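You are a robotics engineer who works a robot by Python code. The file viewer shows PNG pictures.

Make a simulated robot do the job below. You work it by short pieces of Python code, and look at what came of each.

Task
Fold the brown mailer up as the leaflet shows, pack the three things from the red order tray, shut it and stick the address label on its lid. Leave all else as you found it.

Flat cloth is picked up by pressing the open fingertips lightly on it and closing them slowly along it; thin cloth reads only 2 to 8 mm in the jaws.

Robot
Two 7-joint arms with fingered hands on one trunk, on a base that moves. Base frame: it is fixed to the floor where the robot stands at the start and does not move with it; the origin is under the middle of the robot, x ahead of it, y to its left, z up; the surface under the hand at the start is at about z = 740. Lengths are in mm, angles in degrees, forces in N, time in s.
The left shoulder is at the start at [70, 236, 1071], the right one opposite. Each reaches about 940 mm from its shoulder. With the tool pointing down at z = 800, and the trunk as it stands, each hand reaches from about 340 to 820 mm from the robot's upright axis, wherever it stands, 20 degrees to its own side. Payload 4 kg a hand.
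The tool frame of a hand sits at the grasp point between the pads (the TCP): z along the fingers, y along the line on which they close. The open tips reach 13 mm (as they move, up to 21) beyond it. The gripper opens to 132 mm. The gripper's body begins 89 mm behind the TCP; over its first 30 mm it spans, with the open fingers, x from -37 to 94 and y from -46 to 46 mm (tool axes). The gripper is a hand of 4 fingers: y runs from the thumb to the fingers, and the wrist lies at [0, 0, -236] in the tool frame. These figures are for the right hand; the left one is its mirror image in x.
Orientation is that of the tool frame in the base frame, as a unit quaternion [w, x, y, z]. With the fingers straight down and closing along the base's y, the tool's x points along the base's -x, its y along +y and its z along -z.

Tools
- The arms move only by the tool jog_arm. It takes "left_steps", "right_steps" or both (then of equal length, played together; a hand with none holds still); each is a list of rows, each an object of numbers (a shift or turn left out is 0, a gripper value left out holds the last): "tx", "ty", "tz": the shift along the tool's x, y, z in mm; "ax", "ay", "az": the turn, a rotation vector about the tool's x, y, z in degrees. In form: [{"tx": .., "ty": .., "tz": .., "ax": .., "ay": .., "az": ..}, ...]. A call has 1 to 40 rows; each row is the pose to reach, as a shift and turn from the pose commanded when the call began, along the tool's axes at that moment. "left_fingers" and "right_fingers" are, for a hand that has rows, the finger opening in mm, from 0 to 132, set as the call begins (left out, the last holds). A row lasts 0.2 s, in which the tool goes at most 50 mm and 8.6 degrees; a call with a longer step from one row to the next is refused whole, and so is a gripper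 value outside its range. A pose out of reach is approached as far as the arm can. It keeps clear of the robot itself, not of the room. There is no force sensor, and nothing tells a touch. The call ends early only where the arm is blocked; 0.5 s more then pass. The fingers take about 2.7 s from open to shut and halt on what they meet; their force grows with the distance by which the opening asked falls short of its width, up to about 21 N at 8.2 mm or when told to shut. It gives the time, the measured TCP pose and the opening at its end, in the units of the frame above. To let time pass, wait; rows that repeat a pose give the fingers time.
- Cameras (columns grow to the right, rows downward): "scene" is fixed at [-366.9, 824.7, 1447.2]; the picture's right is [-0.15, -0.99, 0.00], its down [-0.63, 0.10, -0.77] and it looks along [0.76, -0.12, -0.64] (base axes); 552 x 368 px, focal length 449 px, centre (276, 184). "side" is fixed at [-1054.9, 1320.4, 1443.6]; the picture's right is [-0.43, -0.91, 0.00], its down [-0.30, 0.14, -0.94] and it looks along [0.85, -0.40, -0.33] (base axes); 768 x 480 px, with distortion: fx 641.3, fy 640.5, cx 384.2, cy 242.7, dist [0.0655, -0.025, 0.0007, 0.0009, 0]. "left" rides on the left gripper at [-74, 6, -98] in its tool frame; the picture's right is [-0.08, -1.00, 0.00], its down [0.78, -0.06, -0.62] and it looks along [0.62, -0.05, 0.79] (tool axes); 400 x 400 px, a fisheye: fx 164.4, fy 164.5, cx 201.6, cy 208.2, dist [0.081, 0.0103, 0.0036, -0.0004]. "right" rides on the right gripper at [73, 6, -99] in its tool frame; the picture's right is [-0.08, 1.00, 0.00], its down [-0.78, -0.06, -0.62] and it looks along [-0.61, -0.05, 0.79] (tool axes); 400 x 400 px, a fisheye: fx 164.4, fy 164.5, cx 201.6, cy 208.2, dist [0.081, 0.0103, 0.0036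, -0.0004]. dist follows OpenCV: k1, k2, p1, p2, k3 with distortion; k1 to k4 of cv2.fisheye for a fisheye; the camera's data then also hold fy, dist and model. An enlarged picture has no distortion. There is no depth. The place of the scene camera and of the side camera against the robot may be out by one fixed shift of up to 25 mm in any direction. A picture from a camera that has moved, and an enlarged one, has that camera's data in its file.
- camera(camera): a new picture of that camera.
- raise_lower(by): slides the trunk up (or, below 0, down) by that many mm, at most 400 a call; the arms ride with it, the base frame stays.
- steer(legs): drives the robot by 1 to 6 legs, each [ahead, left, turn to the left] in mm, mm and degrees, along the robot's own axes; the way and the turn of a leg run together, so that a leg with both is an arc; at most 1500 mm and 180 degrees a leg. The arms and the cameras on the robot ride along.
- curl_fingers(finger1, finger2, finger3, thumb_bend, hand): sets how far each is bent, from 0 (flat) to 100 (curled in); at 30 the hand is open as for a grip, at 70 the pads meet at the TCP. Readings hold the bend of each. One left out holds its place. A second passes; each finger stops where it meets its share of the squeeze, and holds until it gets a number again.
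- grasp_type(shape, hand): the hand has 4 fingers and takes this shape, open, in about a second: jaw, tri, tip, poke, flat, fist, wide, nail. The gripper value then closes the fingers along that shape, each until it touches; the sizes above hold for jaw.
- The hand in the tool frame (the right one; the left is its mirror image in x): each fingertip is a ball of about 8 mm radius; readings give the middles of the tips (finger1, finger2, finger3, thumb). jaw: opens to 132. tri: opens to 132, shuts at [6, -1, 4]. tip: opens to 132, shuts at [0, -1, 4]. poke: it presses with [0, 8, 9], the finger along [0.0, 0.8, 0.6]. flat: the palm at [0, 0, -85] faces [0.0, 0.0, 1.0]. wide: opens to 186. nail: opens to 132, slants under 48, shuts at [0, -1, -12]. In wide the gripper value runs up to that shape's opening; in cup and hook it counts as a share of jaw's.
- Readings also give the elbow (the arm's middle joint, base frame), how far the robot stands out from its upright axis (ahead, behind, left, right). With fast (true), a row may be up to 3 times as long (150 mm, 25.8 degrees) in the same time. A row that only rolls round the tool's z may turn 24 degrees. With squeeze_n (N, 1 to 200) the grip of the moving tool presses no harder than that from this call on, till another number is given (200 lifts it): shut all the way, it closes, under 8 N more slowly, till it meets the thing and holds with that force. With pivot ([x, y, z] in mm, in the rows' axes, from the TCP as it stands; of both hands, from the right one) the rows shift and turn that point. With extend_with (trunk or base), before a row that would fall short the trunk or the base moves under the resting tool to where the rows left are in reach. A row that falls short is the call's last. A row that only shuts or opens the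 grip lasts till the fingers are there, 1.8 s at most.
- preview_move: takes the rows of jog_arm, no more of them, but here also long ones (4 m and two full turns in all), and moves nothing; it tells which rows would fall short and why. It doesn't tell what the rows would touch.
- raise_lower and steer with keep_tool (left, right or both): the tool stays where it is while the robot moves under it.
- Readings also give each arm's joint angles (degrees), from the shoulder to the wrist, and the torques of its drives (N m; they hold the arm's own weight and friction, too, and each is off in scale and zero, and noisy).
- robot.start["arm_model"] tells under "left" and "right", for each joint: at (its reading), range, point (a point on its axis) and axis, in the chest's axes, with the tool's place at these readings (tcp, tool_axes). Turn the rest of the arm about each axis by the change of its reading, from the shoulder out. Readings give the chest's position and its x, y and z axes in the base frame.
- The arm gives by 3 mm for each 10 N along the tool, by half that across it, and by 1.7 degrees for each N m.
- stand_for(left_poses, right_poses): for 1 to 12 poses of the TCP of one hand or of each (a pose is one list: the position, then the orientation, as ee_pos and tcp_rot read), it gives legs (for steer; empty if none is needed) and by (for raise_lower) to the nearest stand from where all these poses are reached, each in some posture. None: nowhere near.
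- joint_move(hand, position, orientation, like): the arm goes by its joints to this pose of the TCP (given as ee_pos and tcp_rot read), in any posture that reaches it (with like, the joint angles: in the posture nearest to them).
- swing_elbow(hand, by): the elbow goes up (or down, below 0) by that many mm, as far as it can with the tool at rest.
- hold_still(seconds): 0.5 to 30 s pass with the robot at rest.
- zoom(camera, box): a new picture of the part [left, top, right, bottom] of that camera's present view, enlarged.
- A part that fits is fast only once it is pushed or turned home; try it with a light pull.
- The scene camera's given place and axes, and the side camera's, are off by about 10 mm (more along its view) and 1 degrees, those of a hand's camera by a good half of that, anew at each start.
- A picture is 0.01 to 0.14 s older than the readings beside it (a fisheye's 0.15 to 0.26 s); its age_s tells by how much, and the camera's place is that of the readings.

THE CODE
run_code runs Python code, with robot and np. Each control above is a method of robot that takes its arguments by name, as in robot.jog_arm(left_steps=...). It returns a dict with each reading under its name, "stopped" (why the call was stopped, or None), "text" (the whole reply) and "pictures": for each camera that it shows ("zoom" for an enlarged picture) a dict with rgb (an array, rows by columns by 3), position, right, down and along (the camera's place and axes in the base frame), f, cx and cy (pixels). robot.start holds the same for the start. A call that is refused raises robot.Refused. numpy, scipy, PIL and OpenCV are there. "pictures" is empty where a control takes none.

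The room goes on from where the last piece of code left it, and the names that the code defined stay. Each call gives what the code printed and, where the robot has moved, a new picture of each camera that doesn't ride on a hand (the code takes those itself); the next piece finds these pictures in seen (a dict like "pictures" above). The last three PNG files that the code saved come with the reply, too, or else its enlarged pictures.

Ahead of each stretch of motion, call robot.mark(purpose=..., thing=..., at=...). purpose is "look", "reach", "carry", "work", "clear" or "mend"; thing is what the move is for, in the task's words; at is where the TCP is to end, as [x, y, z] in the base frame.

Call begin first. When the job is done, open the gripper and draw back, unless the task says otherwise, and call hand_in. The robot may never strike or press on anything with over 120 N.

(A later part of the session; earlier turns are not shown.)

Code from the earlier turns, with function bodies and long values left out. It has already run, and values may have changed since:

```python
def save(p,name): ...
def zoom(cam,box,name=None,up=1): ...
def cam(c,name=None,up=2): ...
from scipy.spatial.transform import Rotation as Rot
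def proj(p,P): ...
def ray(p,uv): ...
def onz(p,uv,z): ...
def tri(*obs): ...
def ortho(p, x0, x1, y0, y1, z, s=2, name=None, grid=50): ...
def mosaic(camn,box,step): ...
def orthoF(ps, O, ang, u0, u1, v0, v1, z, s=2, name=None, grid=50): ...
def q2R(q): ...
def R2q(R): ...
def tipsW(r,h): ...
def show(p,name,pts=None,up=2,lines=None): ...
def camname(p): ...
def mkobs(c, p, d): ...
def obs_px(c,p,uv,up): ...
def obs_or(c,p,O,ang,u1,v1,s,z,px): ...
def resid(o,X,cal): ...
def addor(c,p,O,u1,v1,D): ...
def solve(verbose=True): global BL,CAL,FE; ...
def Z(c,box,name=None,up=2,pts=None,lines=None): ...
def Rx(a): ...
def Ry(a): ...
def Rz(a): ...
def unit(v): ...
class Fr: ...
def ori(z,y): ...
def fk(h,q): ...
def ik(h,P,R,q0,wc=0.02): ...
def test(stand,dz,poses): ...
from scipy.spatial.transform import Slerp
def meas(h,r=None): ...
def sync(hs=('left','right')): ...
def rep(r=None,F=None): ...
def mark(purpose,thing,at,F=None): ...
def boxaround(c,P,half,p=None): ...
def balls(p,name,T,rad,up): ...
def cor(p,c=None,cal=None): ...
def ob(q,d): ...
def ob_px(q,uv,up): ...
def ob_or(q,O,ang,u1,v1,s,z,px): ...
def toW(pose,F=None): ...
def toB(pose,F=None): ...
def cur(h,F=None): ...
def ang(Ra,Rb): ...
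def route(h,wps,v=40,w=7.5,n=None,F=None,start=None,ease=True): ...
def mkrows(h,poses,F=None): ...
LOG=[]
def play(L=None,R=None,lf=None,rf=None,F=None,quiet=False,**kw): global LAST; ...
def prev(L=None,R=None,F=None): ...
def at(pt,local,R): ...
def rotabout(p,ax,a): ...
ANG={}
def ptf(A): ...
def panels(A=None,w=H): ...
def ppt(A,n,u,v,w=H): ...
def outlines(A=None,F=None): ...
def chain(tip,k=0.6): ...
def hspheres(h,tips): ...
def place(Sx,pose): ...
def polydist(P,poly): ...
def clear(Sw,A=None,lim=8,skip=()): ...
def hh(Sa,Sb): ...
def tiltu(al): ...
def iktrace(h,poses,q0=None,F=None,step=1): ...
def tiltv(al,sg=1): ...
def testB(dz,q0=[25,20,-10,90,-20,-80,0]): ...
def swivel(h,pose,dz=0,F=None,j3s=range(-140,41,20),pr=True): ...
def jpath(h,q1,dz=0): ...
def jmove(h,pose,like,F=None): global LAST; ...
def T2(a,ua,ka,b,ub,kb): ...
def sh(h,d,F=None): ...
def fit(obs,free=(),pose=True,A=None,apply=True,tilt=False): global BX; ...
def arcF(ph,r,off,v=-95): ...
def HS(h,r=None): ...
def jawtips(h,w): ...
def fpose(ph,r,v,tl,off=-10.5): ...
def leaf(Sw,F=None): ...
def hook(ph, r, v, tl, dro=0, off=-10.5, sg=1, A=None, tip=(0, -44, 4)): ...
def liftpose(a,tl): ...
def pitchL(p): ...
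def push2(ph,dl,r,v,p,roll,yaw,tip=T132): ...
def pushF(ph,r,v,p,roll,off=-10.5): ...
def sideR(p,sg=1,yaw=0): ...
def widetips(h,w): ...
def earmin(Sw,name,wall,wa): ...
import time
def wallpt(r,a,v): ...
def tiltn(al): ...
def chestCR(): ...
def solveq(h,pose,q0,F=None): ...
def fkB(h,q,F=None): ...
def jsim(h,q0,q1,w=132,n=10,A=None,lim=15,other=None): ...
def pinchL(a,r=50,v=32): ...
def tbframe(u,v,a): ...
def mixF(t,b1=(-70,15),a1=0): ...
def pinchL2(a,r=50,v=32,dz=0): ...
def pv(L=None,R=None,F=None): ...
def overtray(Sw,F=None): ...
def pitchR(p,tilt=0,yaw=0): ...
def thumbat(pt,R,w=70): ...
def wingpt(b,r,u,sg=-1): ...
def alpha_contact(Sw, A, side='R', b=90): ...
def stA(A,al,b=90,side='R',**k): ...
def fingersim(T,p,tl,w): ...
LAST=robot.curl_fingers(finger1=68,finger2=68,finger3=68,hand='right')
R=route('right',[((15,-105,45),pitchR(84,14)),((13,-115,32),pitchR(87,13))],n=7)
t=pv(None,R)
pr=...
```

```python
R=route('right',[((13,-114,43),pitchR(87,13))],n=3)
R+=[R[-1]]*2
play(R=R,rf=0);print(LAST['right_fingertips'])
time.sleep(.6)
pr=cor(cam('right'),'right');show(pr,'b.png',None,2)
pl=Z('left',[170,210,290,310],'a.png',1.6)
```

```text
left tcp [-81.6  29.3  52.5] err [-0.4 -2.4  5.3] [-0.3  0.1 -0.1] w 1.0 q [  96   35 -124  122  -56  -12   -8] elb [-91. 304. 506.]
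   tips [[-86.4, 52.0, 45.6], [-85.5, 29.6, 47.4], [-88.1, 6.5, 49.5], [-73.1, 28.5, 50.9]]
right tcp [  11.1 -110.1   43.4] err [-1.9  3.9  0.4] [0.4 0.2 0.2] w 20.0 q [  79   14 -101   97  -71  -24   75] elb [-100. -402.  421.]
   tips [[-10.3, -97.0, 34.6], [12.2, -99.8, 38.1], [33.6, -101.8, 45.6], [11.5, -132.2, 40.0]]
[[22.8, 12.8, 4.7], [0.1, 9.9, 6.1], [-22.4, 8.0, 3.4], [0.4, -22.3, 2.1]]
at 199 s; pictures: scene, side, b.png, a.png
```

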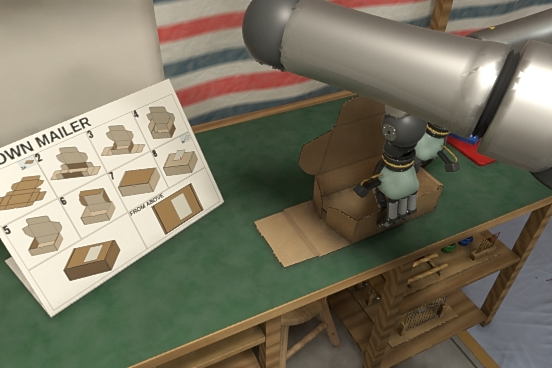

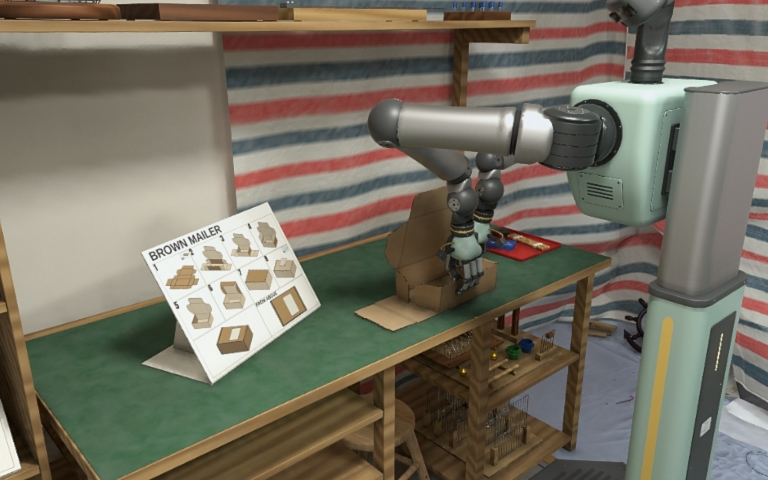

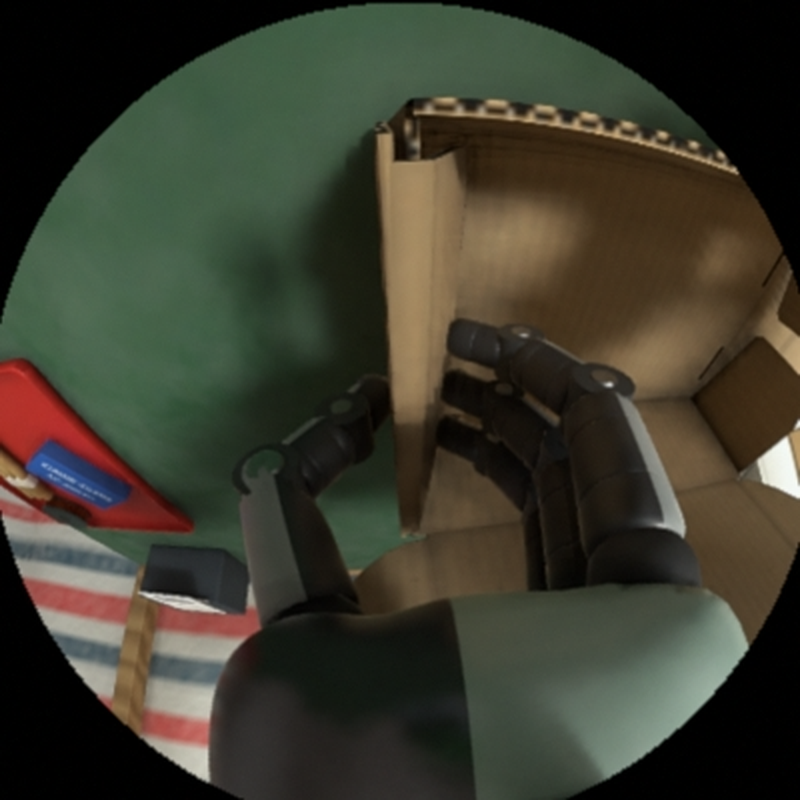

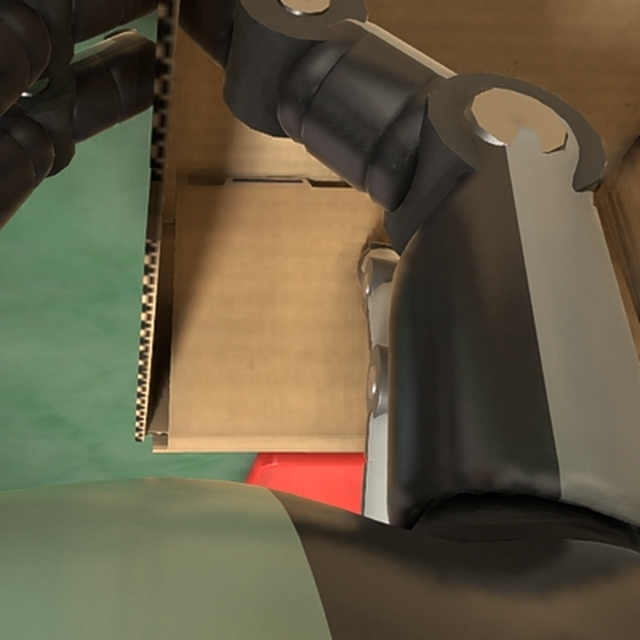

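```python
Rq=pitchR(88,10)
R=route('right',[((12,-109,41),pitchR(87,13)),((10,-108,23),Rq)],n=5)
R2=route('right',[((10,-113,23.5),Rq)],n=3,start=R[-1]);R2+=[R2[-1]]*2
t=pv(None,R+R2);print(t)
if 'every row' in t:
    play(R=R,rf=28,quiet=True)
    play(R=R2,rf=0);print(LAST['right_fingertips'])
    time.sleep(.6)
    pr=cor(cam('right'),'right');show(pr,'b.png',None,2)
    pl=Z('left',[170,210,290,310],'a.png',1.6)
```

```text
every row is in reach
left tcp [-80.9  29.2  51.9] err [ 0.3 -2.6  4.7] [ 0.  0. -0.] w 1.0 q [  96   35 -124  122  -56  -12   -8] elb [-91. 304. 506.]
   tips [[-85.7, 51.8, 45.1], [-84.8, 29.5, 46.8], [-87.6, 6.6, 49.7], [-72.4, 28.4, 50.3]]
right tcp [  10.1 -113.9   23.3] err [ 0.1 -0.9 -0.2] [ 0.  -0.1  0.3] w 18.4 q [  78   13 -102   92  -71  -22   73] elb [-104. -393.  407.]
   tips [[-12.0, -103.2, 17.4], [10.4, -105.1, 20.3], [32.8, -106.4, 25.0], [10.3, -133.0, 20.6]]
[[22.7, 10.8, 2.4], [0.2, 8.7, 3.4], [-22.7, 7.3, 2.6], [0.3, -19.1, 2.1]]
at 203 s; pictures: scene, side, b.png, a.png
```

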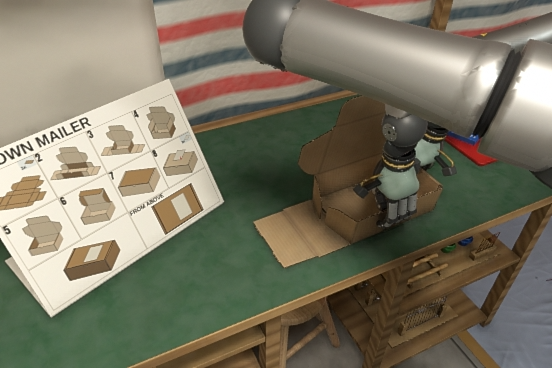

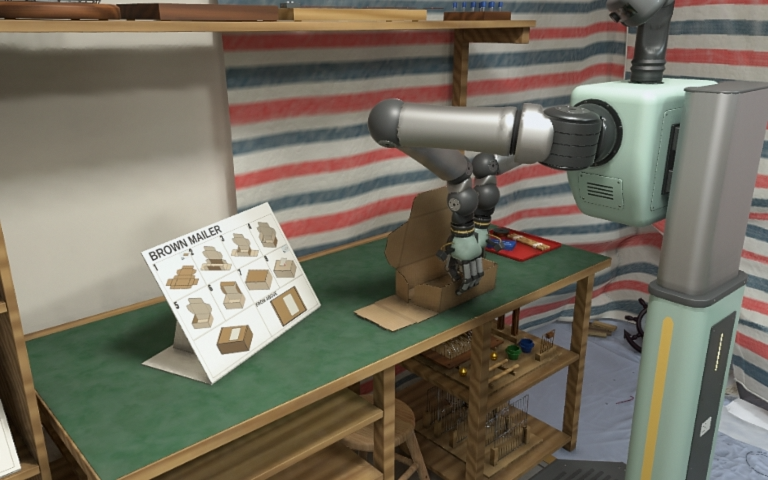

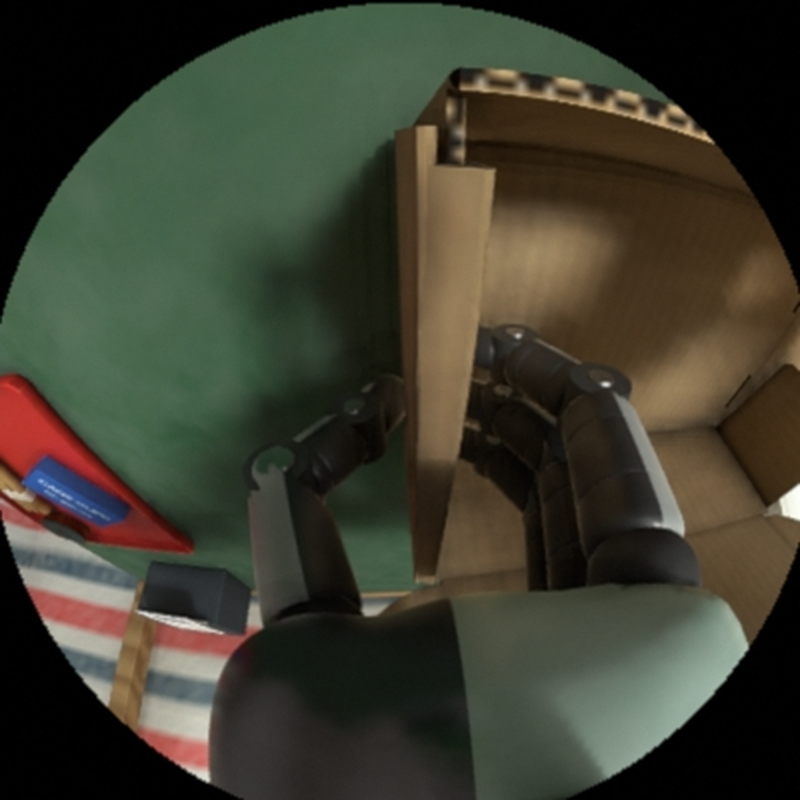

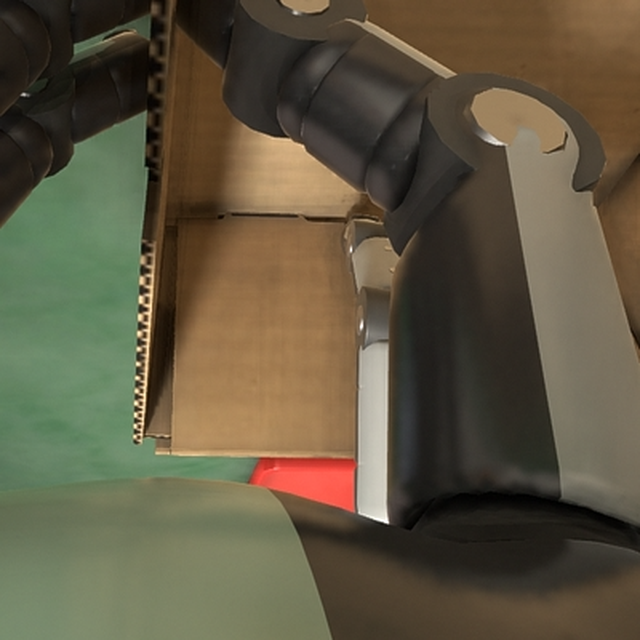

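```python
pl=Z('left',[192,228,242,268],'a.png',2)
pr=Z('right',[180,25,270,115],'b.png',2)
ps=Z('side',[465,250,505,285],'c.png',1.3)
print(LAST['text'][300:900])
```

```text
122.2, -56.0, -12.3, -8.0]
left_joint torques: [18.11, 1.05, 1.61, -0.99, -1.29, -0.46, -0.02]
left_elbow: [151.4, 740.1, 1248.3]
right_ee_pos: [392.8, 383.8, 765.3]
right_tcp_rot: [0.083, -0.181, 0.979, 0.033]
right_gripper_width: 18.4
right_shape: jaw
right_bend: [69.0, 70.0, 71.0, 63.0]
right_fingertips: [[22.7, 10.8, 2.4], [0.2, 8.7, 3.4], [-22.7, 7.3, 2.6], [0.3, -19.1, 2.1]]
right_joint angles: [77.5, 12.8, -102.0, 92.0, -70.8, -21.9, 73.0]
right_joint torques: [20.1, -0.89, 8.51, 1.34, 0.98, -0.06, 0.01]
right_elbow: [383.5, 82.7, 1149.1]
right joints allow a turn about the tool's z of:
at 203 s; pictures: a.png, b.png, c.png
```

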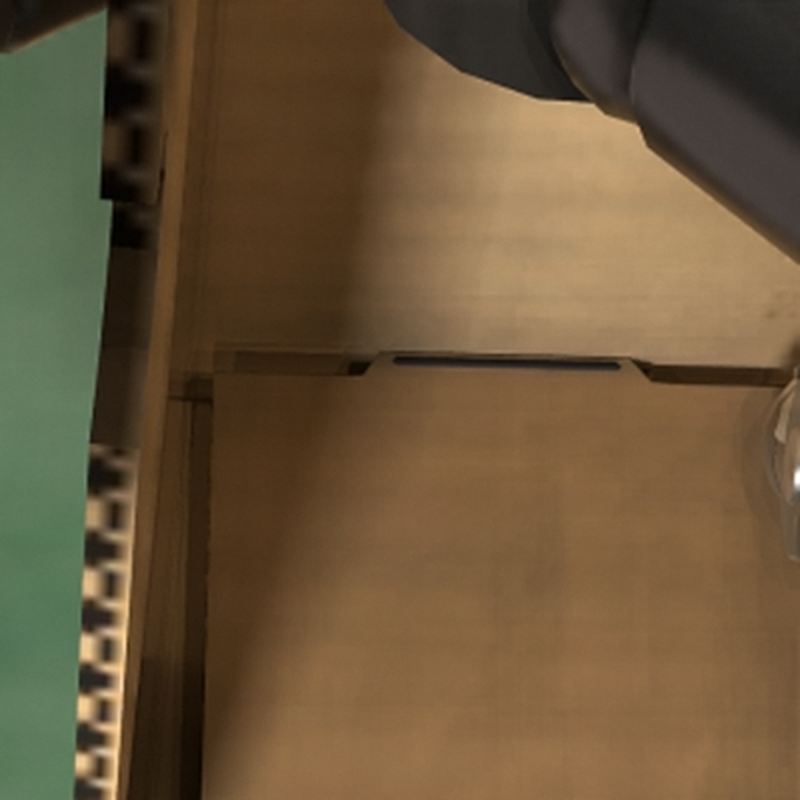

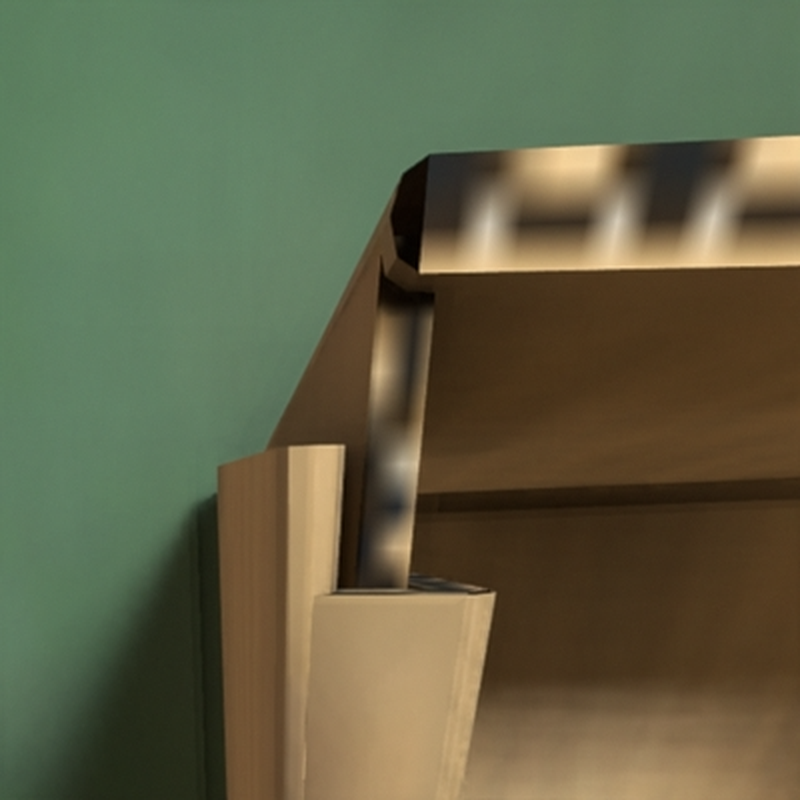

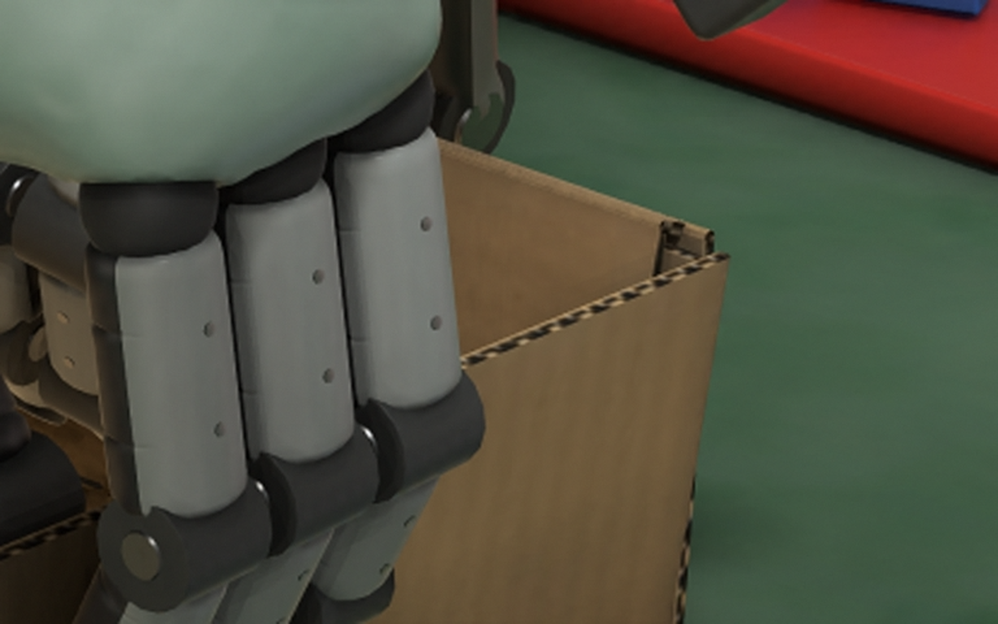

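```python
Pc,Rc=cur('right');loc=np.array([0,-5,3.]);piv=Pc+Rc@loc
R=[at(piv+[0,-d,dz],loc,pitchR(p,10,yw)) for p,yw,d,dz in ((85,-1,.5,.3),(81,-2,1.2,.6),(77,-3,2,1),(76,-3,2.5,1))]
R+=[R[-1]]*2
t=pv(None,R);print(t)
if 'every row' in t:
    play(R=R,rf=0);print(LAST['right_fingertips'])
    time.sleep(.4)
    pl=Z('left',[192,228,242,268],'a.png',2)
    pr=Z('right',[150,25,290,165],'b.png',2)
```

```text
every row is in reach
left tcp [-82.8  31.9  52.3] err [-1.7  0.2  5.1] [ 0.1 -0.1 -0. ] w 1.1 q [  96   35 -124  122  -56  -12   -8] elb [-92. 307. 502.]
   tips [[-87.7, 54.6, 45.5], [-86.8, 32.3, 47.2], [-89.5, 9.4, 50.1], [-74.3, 31.1, 50.7]]
right tcp [  11.3 -114.6   25.8] err [1.2 1.6 0.4] [-0.1  0.1  0.2] w 11.1 q [ 74  23 -99  98 -60 -21  66] elb [-124. -453.  398.]
   tips [[-11.5, -106.4, 20.9], [12.4, -107.1, 23.1], [34.8, -107.6, 26.7], [10.7, -128.0, 22.9]]
[[23.7, 6.7, 2.6], [-0.3, 6.7, 4.6], [-22.9, 7.1, 5.0], [0.5, -13.7, -0.4]]
at 204 s; pictures: scene, side, a.png, b.png
```

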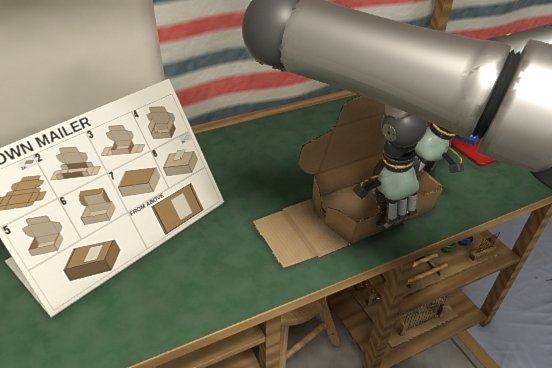

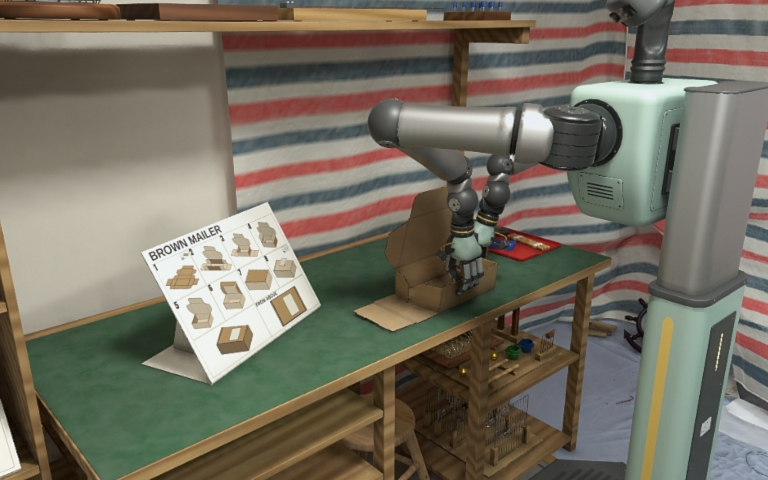

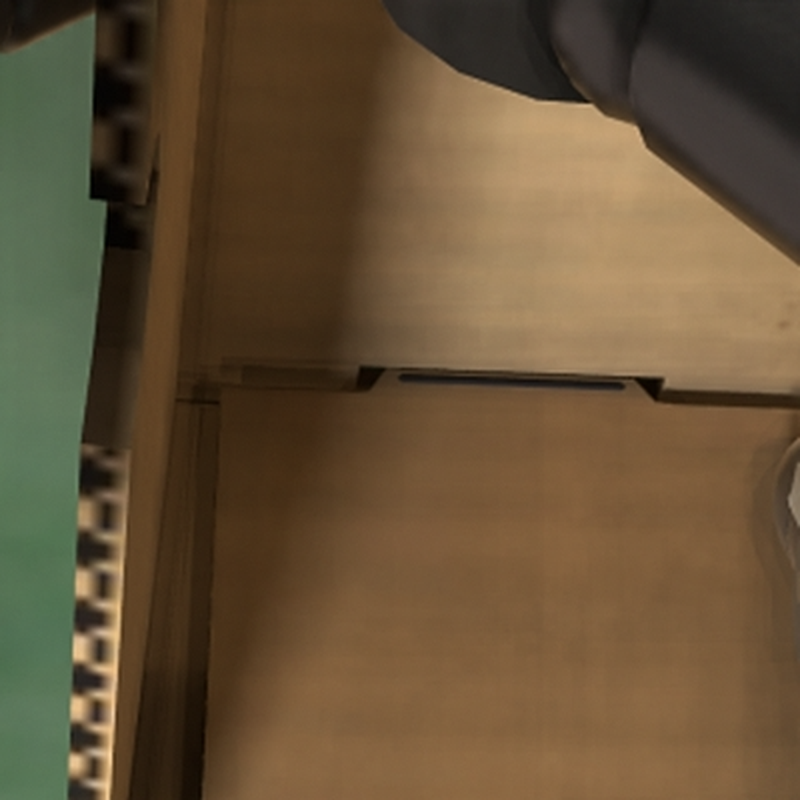

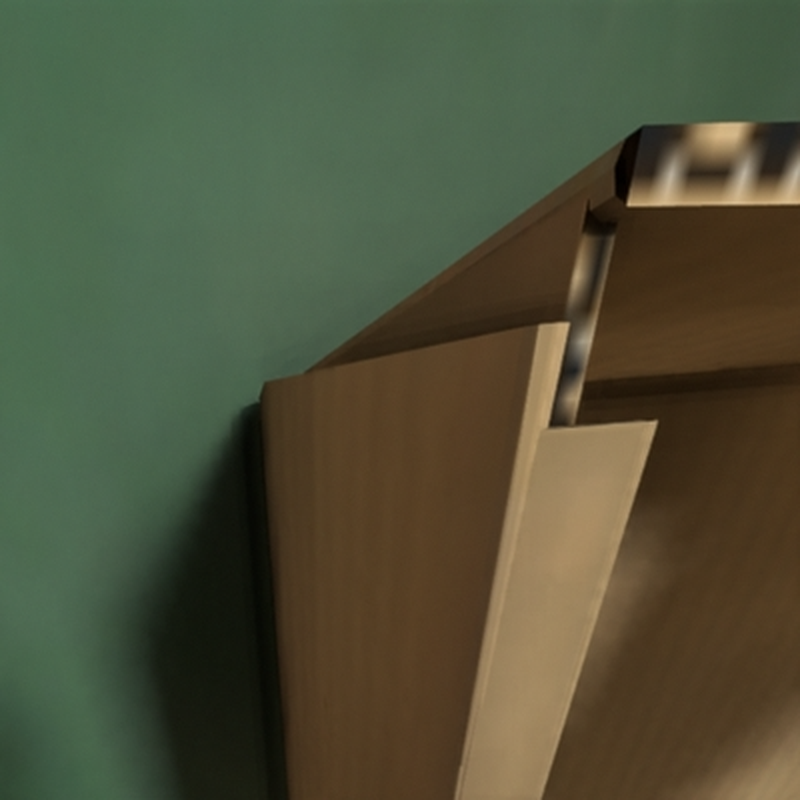

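```python
Pc,Rc=cur('right');loc=np.array([0,-3.5,3.]);piv=Pc+Rc@loc
R=[at(piv+[0,d,dz],loc,pitchR(p,10,-3)) for p,d,dz in ((80,.4,-1),(85,.8,-2.5),(89,1,-4),(91,1,-5))]
t=pv(None,R);print(t)
if 'every row' in t:
    play(R=R);print(LAST['right_fingertips'])
    pl=Z('left',[192,228,242,268],'a.png',2)
    pr=Z('right',[150,25,290,165],'b.png',2)
```

```text
every row is in reach
left tcp [-80.6  31.3  52.5] err [ 0.5 -0.5  5.3] [ 0.1 -0.1 -0.2] w 1.1 q [  96   35 -124  122  -56  -12   -8] elb [-95. 304. 503.]
   tips [[-85.4, 54.0, 45.7], [-84.5, 31.7, 47.4], [-87.4, 8.8, 50.3], [-72.1, 30.5, 50.9]]
right tcp [  12.  -114.1   21.2] err [1.8 0.2 1.6] [ 0.3 -0.   0.2] w 10.3 q [  79   10 -104   90  -73  -21   78] elb [ -98. -371.  412.]
   tips [[-9.7, -107.1, 15.0], [13.1, -107.9, 17.8], [35.6, -109.5, 21.3], [12.0, -130.3, 19.9]]
[[22.8, 6.0, 2.3], [-0.2, 6.3, 3.5], [-23.0, 5.9, 3.9], [-0.6, -16.1, 1.7]]
at 205 s; pictures: scene, side, a.png, b.png
```

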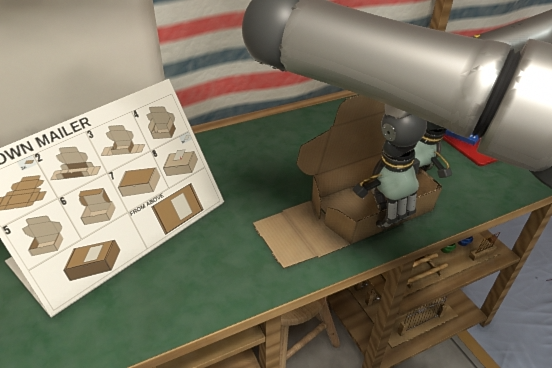

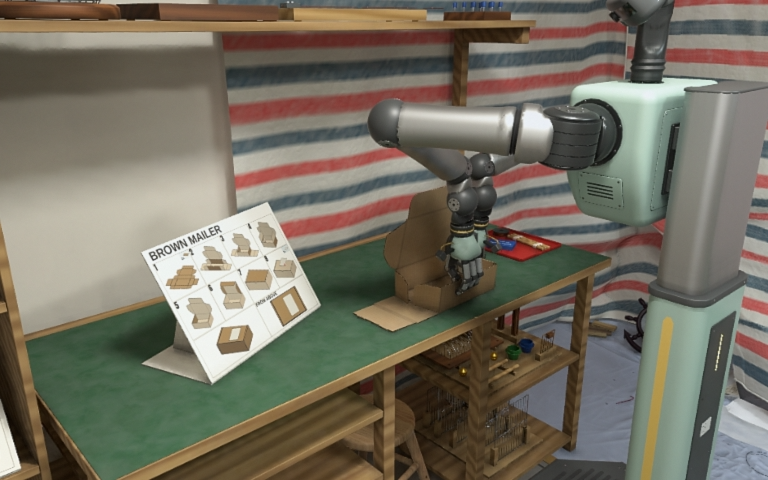

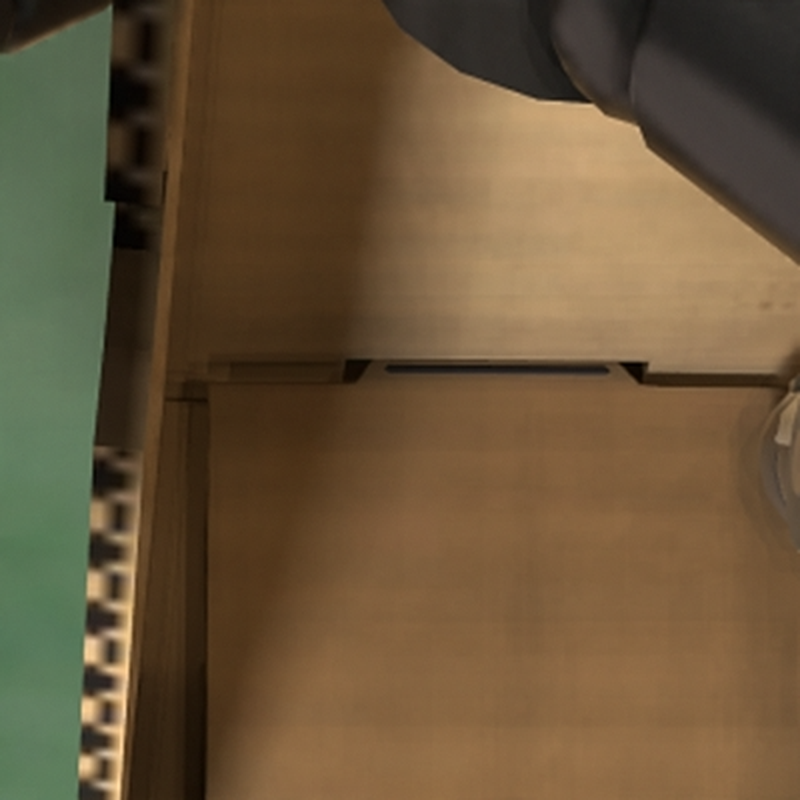

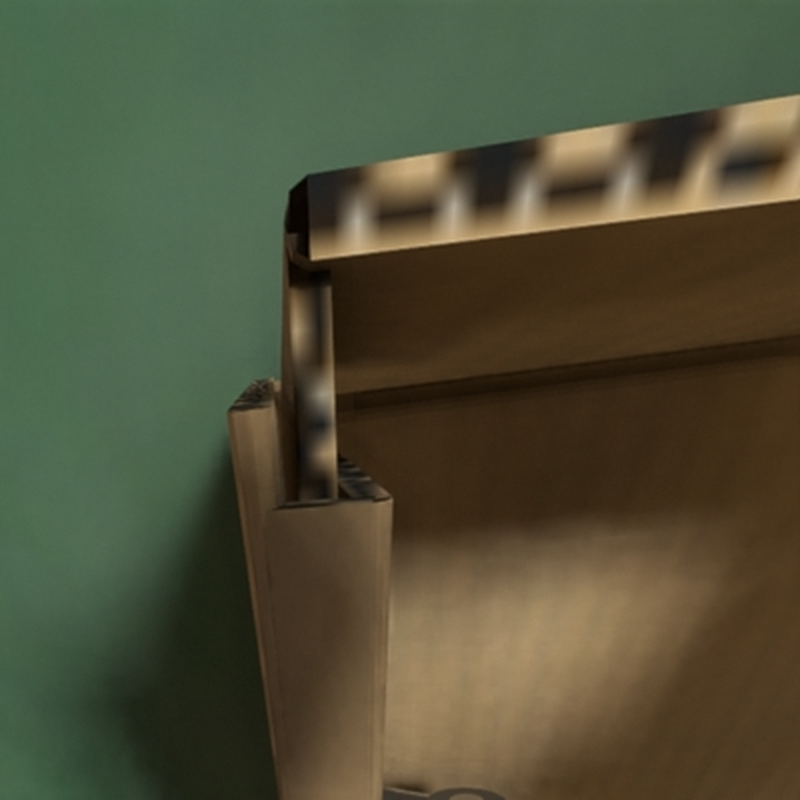

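```python
Rq=pitchR(86,7,-3)
def fing(pt,R,w,h='right'): return at(pt,(0,w/2+8,5),R)
Pc,Rc=cur('right')
R=[(Pc+[0,.5,1.5],Rc)]+route('right',[((11,-114,50),pitchR(89,9,-3)),((8,-116,88),pitchR(87,8,-3)),fing((4,-113.5,96),Rq,30)],v=22,start=(Pc+[0,.5,1.5],Rc))
R+=route('right',[fing((4,-113.5,82),Rq,30)],n=4,start=R[-1])
t=pv(None,R);print(t)
if 'every row' in t:
    mark('work','right side wall, pressed home',R[-1][0])
    play(R=R,rf=30);print(LAST['right_fingertips'])
    pl=Z('left',[192,228,242,268],'a.png',2)
    pr=Z('right',[120,60,320,260],'b.png',2)
    ps=Z('side',[455,235,515,295],'c.png',1.3)
```

```text
every row is in reach
left tcp [-80.2  31.4  52.2] err [ 1.  -0.4  5. ] [-0.1 -0.  -0. ] w 1.7 q [  96   35 -124  122  -56  -12   -8] elb [-89. 306. 507.]
   tips [[-85.0, 54.0, 45.4], [-84.1, 31.7, 47.1], [-86.9, 8.8, 50.0], [-71.6, 30.6, 50.6]]
right tcp [   3.6 -135.7   88.7] err [1.3 1.1 3.4] [ 0.2 -0.  -0.2] w 31.2 q [  88   18 -104  101  -70  -11   81] elb [-102. -422.  473.]
   tips [[-18.0, -112.2, 83.2], [6.1, -112.3, 85.4], [27.5, -114.8, 88.6], [3.2, -160.5, 83.3]]
[[23.4, 22.0, 4.3], [-0.7, 23.2, 5.2], [-22.5, 21.9, 4.5], [-0.3, -25.1, 3.7]]
at 208 s; pictures: scene, side, a.png, b.png, c.png
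```

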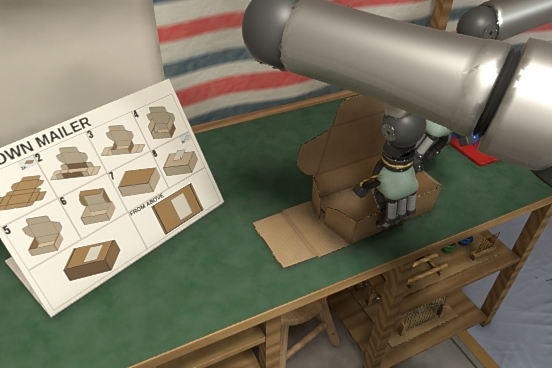

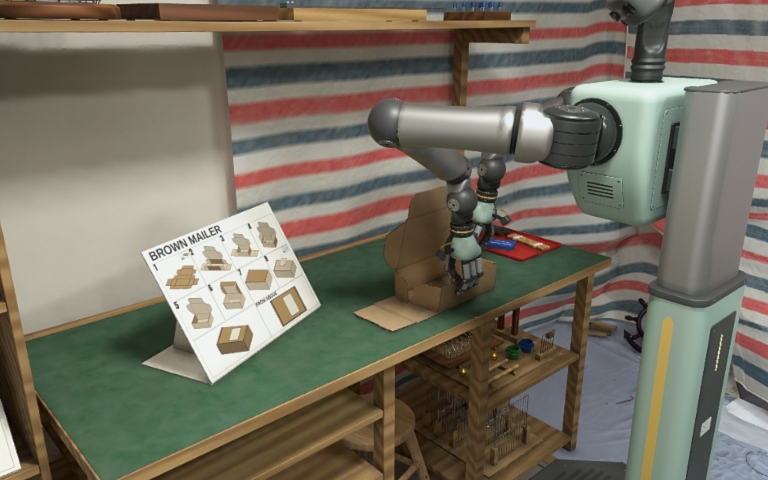

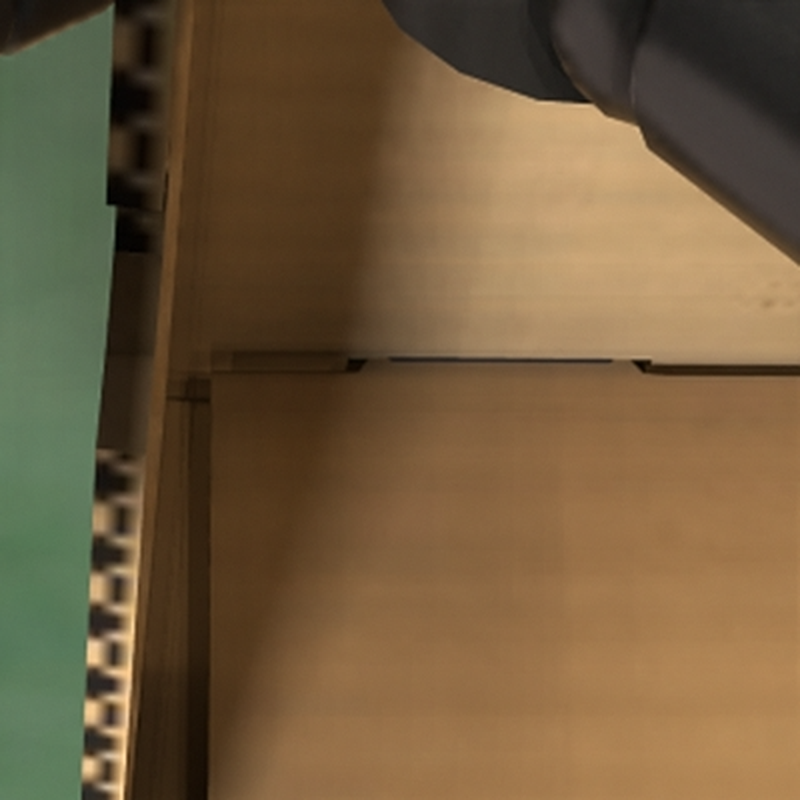

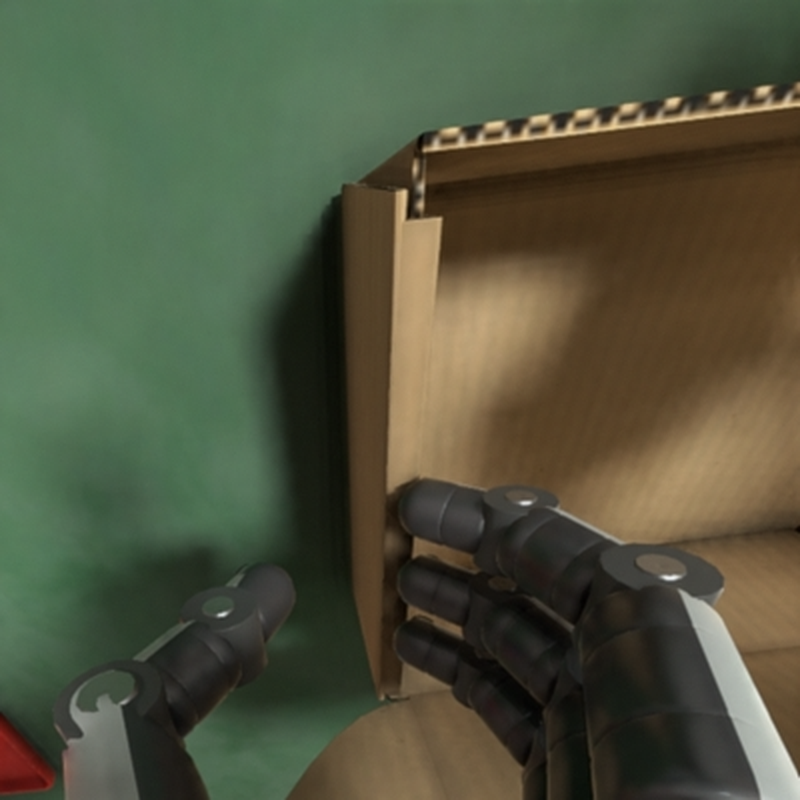

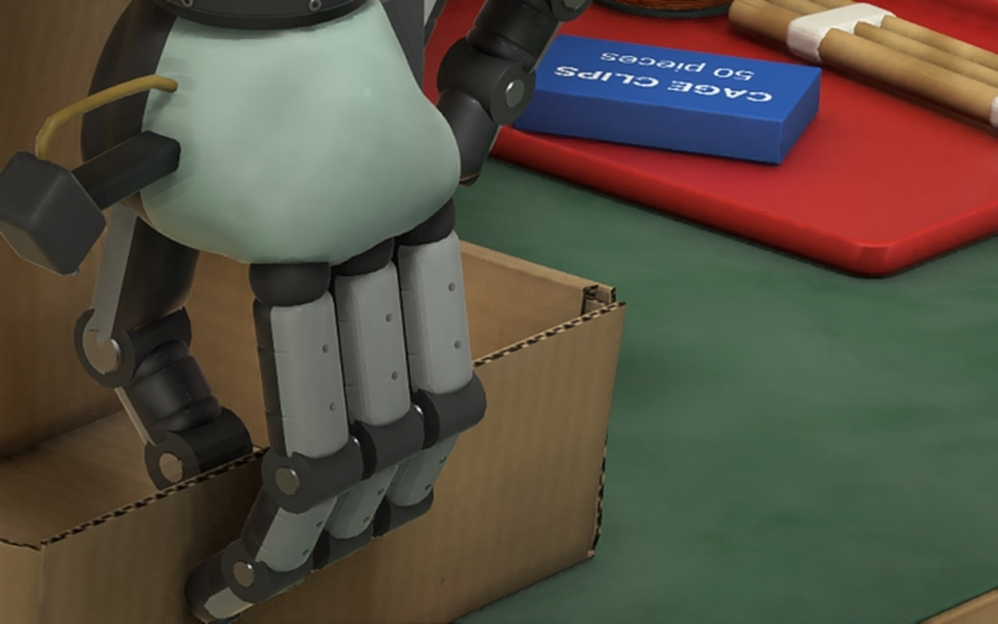

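```python
Rq2=pitchR(88,7,-3)
R=[fing((4,-113.5,79.5),Rq,30)]*1
R+=route('right',[fing((4,-112,92),Rq,30),((3,-119,92),Rq2),((3,-114,78),Rq2),((3,-114,60),Rq2)],v=13,start=R[-1])
t=pv(None,R);print(t)
if 'every row' in t:
    mark('reach','right side wall of the mailer',R[-1][0])
    play(R=R,quiet=True)
    play(R=[R[-1]],rf=0);print(LAST['right_fingertips'])
    pl=Z('left',[192,228,242,268],'a.png',2)
    pr=cor(cam('right'),'right');show(pr,'b.png',None,2)
    ps=Z('side',[350,215,520,335],'c.png',1.3)
```

```text
every row is in reach
left tcp [-81.   31.8  52.8] err [ 0.2 -0.   5.6] [-0.1 -0.  -0. ] w 1.7 q [  96   35 -124  122  -56  -12   -8] elb [-92. 308. 504.]
   tips [[-85.8, 54.4, 46.0], [-84.9, 32.1, 47.7], [-87.7, 9.2, 50.6], [-72.5, 31.0, 51.2]]
right tcp [   2.1 -114.6   61.2] err [-0.9 -0.6  1.2] [-0.1  0.2  0.1] w 6.4 q [  87   12 -107   96  -70  -11   82] elb [ -93. -388.  464.]
   tips [[-19.7, -106.8, 54.4], [2.8, -107.8, 57.6], [25.7, -107.4, 59.8], [2.1, -129.5, 58.6]]
[[22.8, 6.6, 4.4], [0.1, 6.7, 3.9], [-22.9, 8.2, 4.5], [-0.4, -15.0, 2.2]]
at 212 s; pictures: scene, side, a.png, b.png, c.png
```

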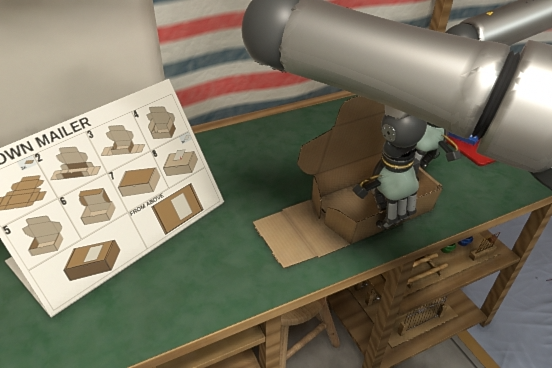

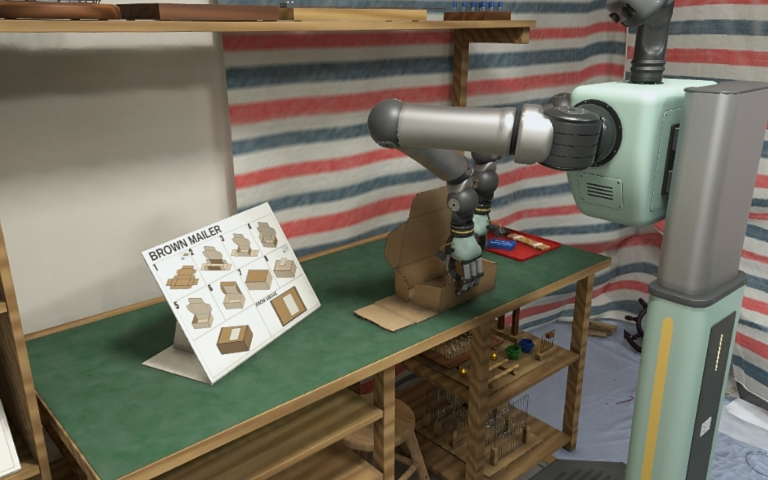

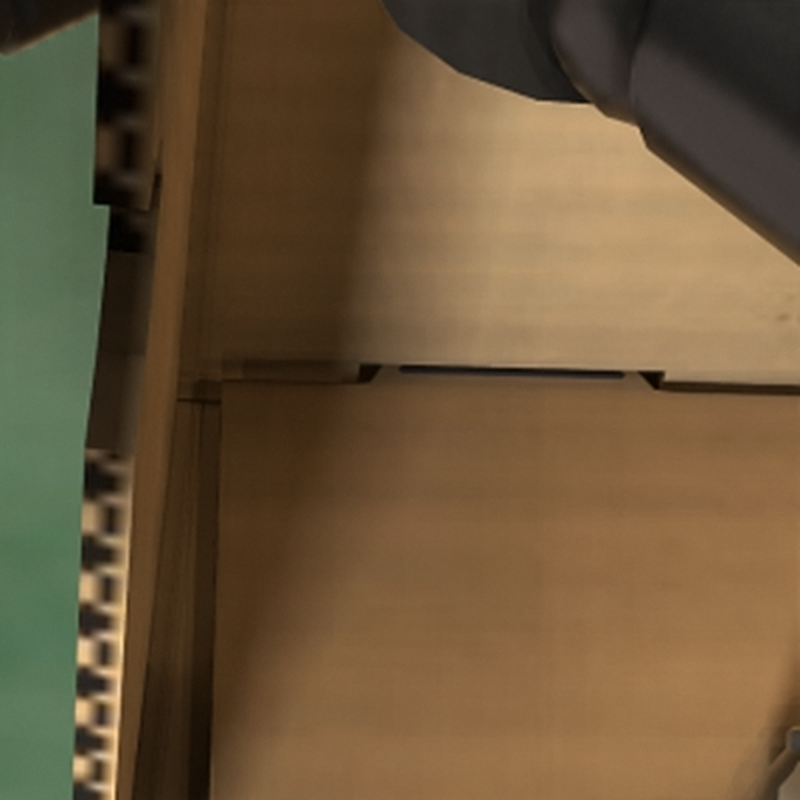

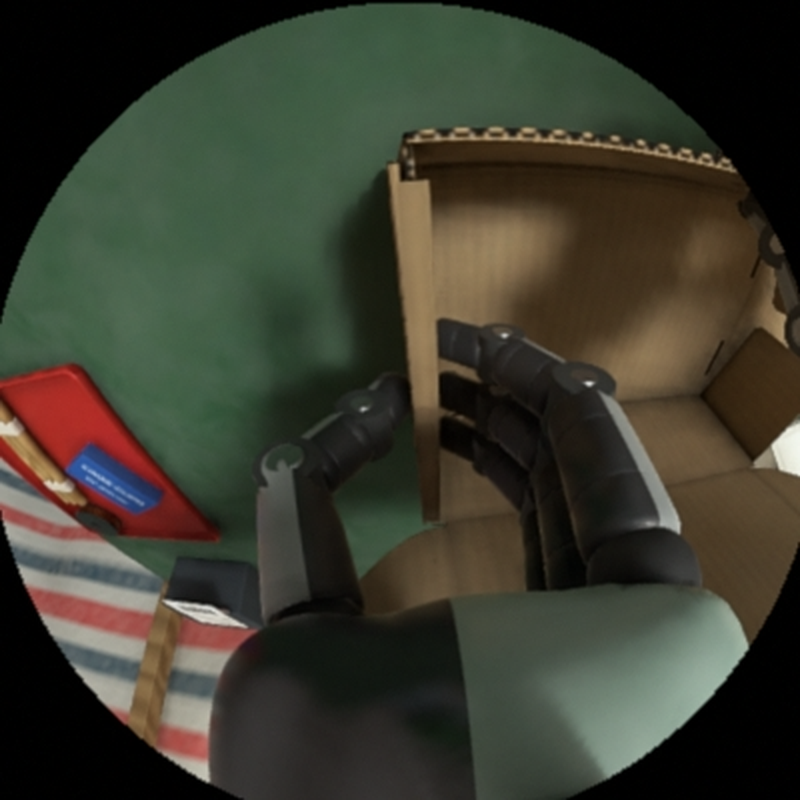

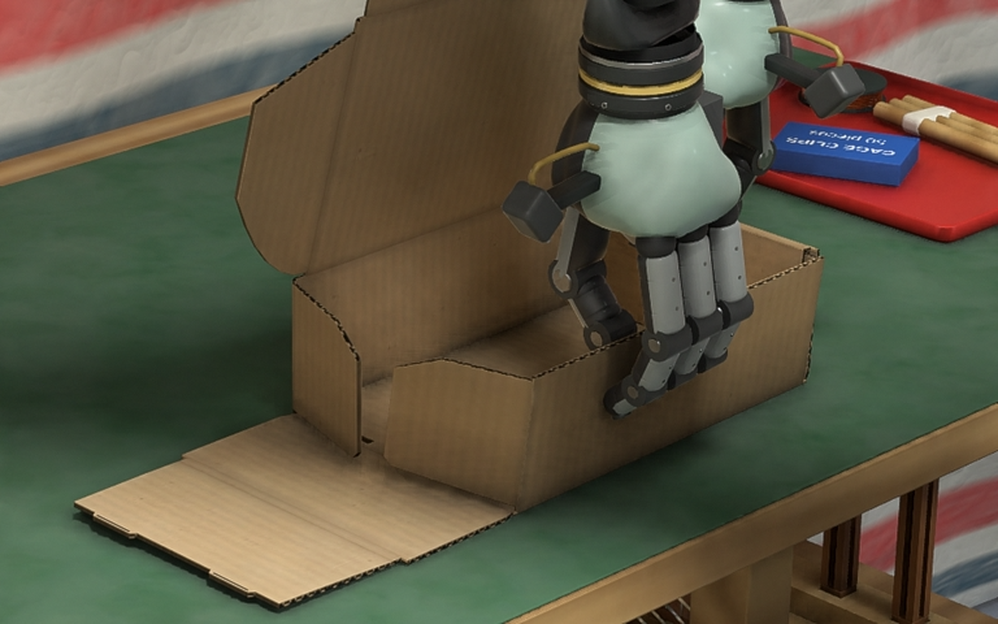

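```python
obs=[(ps,(533,379),1.3,'front',(-149.5,115,1.5)),(ps,(293,279),1.3,'back',(149.5,115,1.5)),(ps,(513,511),1.3,'base',(-77,118,2)),(ps,(805,382),1.3,'base',(-77.4,-119,1)),(ps,(824,257),1.3,'front',(-149.5,-115,1.5)),(ps,(253,103),1.3,'dustL',(270,172,1.5)),(ps,(294,413),1.3,'base',(77,118,2)),
(ps,(280,602),1.3,'innerL',(-70.3,271.4,3)),(ps,(76,502),1.3,'innerL',(70.3,271.4,3)),
(pr,(401,133),2,'front',(-149.5,-115,1.5)),(pr,(430,181),2,'innerR',(-73.5,-198.8,0)),(pr,(440,520),2,'innerR',(73.5,-198.8,0)),(pl,(511,368),2,'base',(-40.3,-109,3))]
ANG.update(spineR=80,innerR=100,sideR=90,earFR=90,earBR=90)
fit(obs,free=('front','back','sideL','lid'))
rep()
def pitchL2(p,tilt=0,yaw=0): return Rz(yaw)@Ry(-tilt)@pitchL(p)
Pl,Rl=cur('left')
def f3(pt,R,w=70): return at(pt,(23,w/2+8,5),R)
wait=thumbat((-35,292,17.5),pitchL2(30))
Rm=Slerp([0,1],Rot.from_matrix(np.array([Rl,pitchL2(62,25)])))
L=route('left',[(Pl+[0,0,8],Rl)],n=2)
L+=route('left',[(Pl+[-2,4,62],Rm(.1).as_matrix()),((-45,85,135),Rm(.6).as_matrix()),f3((45,96,150),pitchL2(62,25))],start=L[-1],w=8.2)
L+=route('left',[f3((96,96,147),pitchL2(58,25))],start=L[-1],v=18,ease=False)
n2=len(L)
L+=route('left',[f3((55,150,150),pitchL2(50,18)),((-25,255,105),pitchL2(36,5)),wait],start=L[-1],v=36)
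SxL=hspheres('left',jawtips('left',70))
for i,p_ in enumerate(L):
    Sw=place(SxL,p_);A_=dict(ANG,lid=16 if i<n2-3 else (-15 if i<n2+1 else 2))
    print(i,p_[0].round(0),clear(Sw,A_,lim=6),hh(Sw,place(HS('right'),cur('right')))[2])
print(pv(L,None))
```

```text
res [0.2 4.2 1.3 3.1 1.5 2.5 4.5 1.8 1.2 1.6 2.4 2.4 2. ]
box in table frame [-49.9  37.7   0. ] 1.83  {'front': 82.8, 'back': 87.7, 'sideL': 1.5, 'lid': 16.0}
left tcp [-84.5  32.7  52.8] err [0.2 0.  5.6] [-0.1 -0.  -0. ] w 1.7 q [  96   35 -124  122  -56  -12   -8] elb [-105.  308.  504.]
   tips [[-90.1, 55.2, 46.0], [-88.4, 32.9, 47.7], [-90.4, 9.9, 50.6], [-75.9, 32.2, 51.2]]
right tcp [   3.6 -110.8   61.2] err [-0.9 -0.6  1.2] [-0.1  0.2  0.1] w 6.4 q [  87   12 -107   96  -70  -11   82] elb [ -83. -387.  464.]
   tips [[-18.5, -103.7, 54.4], [4.0, -103.9, 57.6], [26.9, -102.8, 59.8], [4.0, -125.7, 58.6]]
0 [-85.  33.  51.] {} 79.0
1 [-85.  33.  55.] {} 78.9
2 [-86.  34.  74.] {} 83.7
3 [-87.  36. 107.] {} 94.1
4 [-85.  41. 117.] {} 97.9
5 [-80.  48. 124.] {} 95.6
6 [-73.  57. 129.] {} 96.5
7 [-63.  67. 133.] {} 100.9
8 [-53.  77. 135.] {} 102.1
9 [-42.  87. 135.] {} 104.7
10 [-29.  98. 135.] {} 111.0
11 [-13. 109. 133.] {} 121.2
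12 [  5. 121. 131.] {} 135.0
13 [ 22. 131. 128.] {} 148.6
14 [ 31. 136. 126.] {} 152.3
15 [ 48. 136. 124.] {} 151.5
16 [ 66. 136. 122.] {} 151.9
17 [ 83. 135. 120.] {'lid': ('tip3', -4.6), 'dustL': ('tip3', 1.7)} 154.0
18 [ 75. 145. 120.] {'lid': ('tip3', 3.2), 'dustL': ('tip3', 3.2)} 163.6
19 [ 57. 167. 120.] {'dustL': ('tip3', -1.0)} 185.3
20 [ 35. 192. 120.] {} 212.7
21 [  9. 218. 117.] {} 241.2
22 [-15. 242. 111.] {} 267.9
23 [-28. 260. 100.] {} 286.4
24 [-34. 270.  74.] {} 296.7
25 [-35. 273.  58.] {} 300.9
every row is in reach
at 212 s; pictures: scene, side
```

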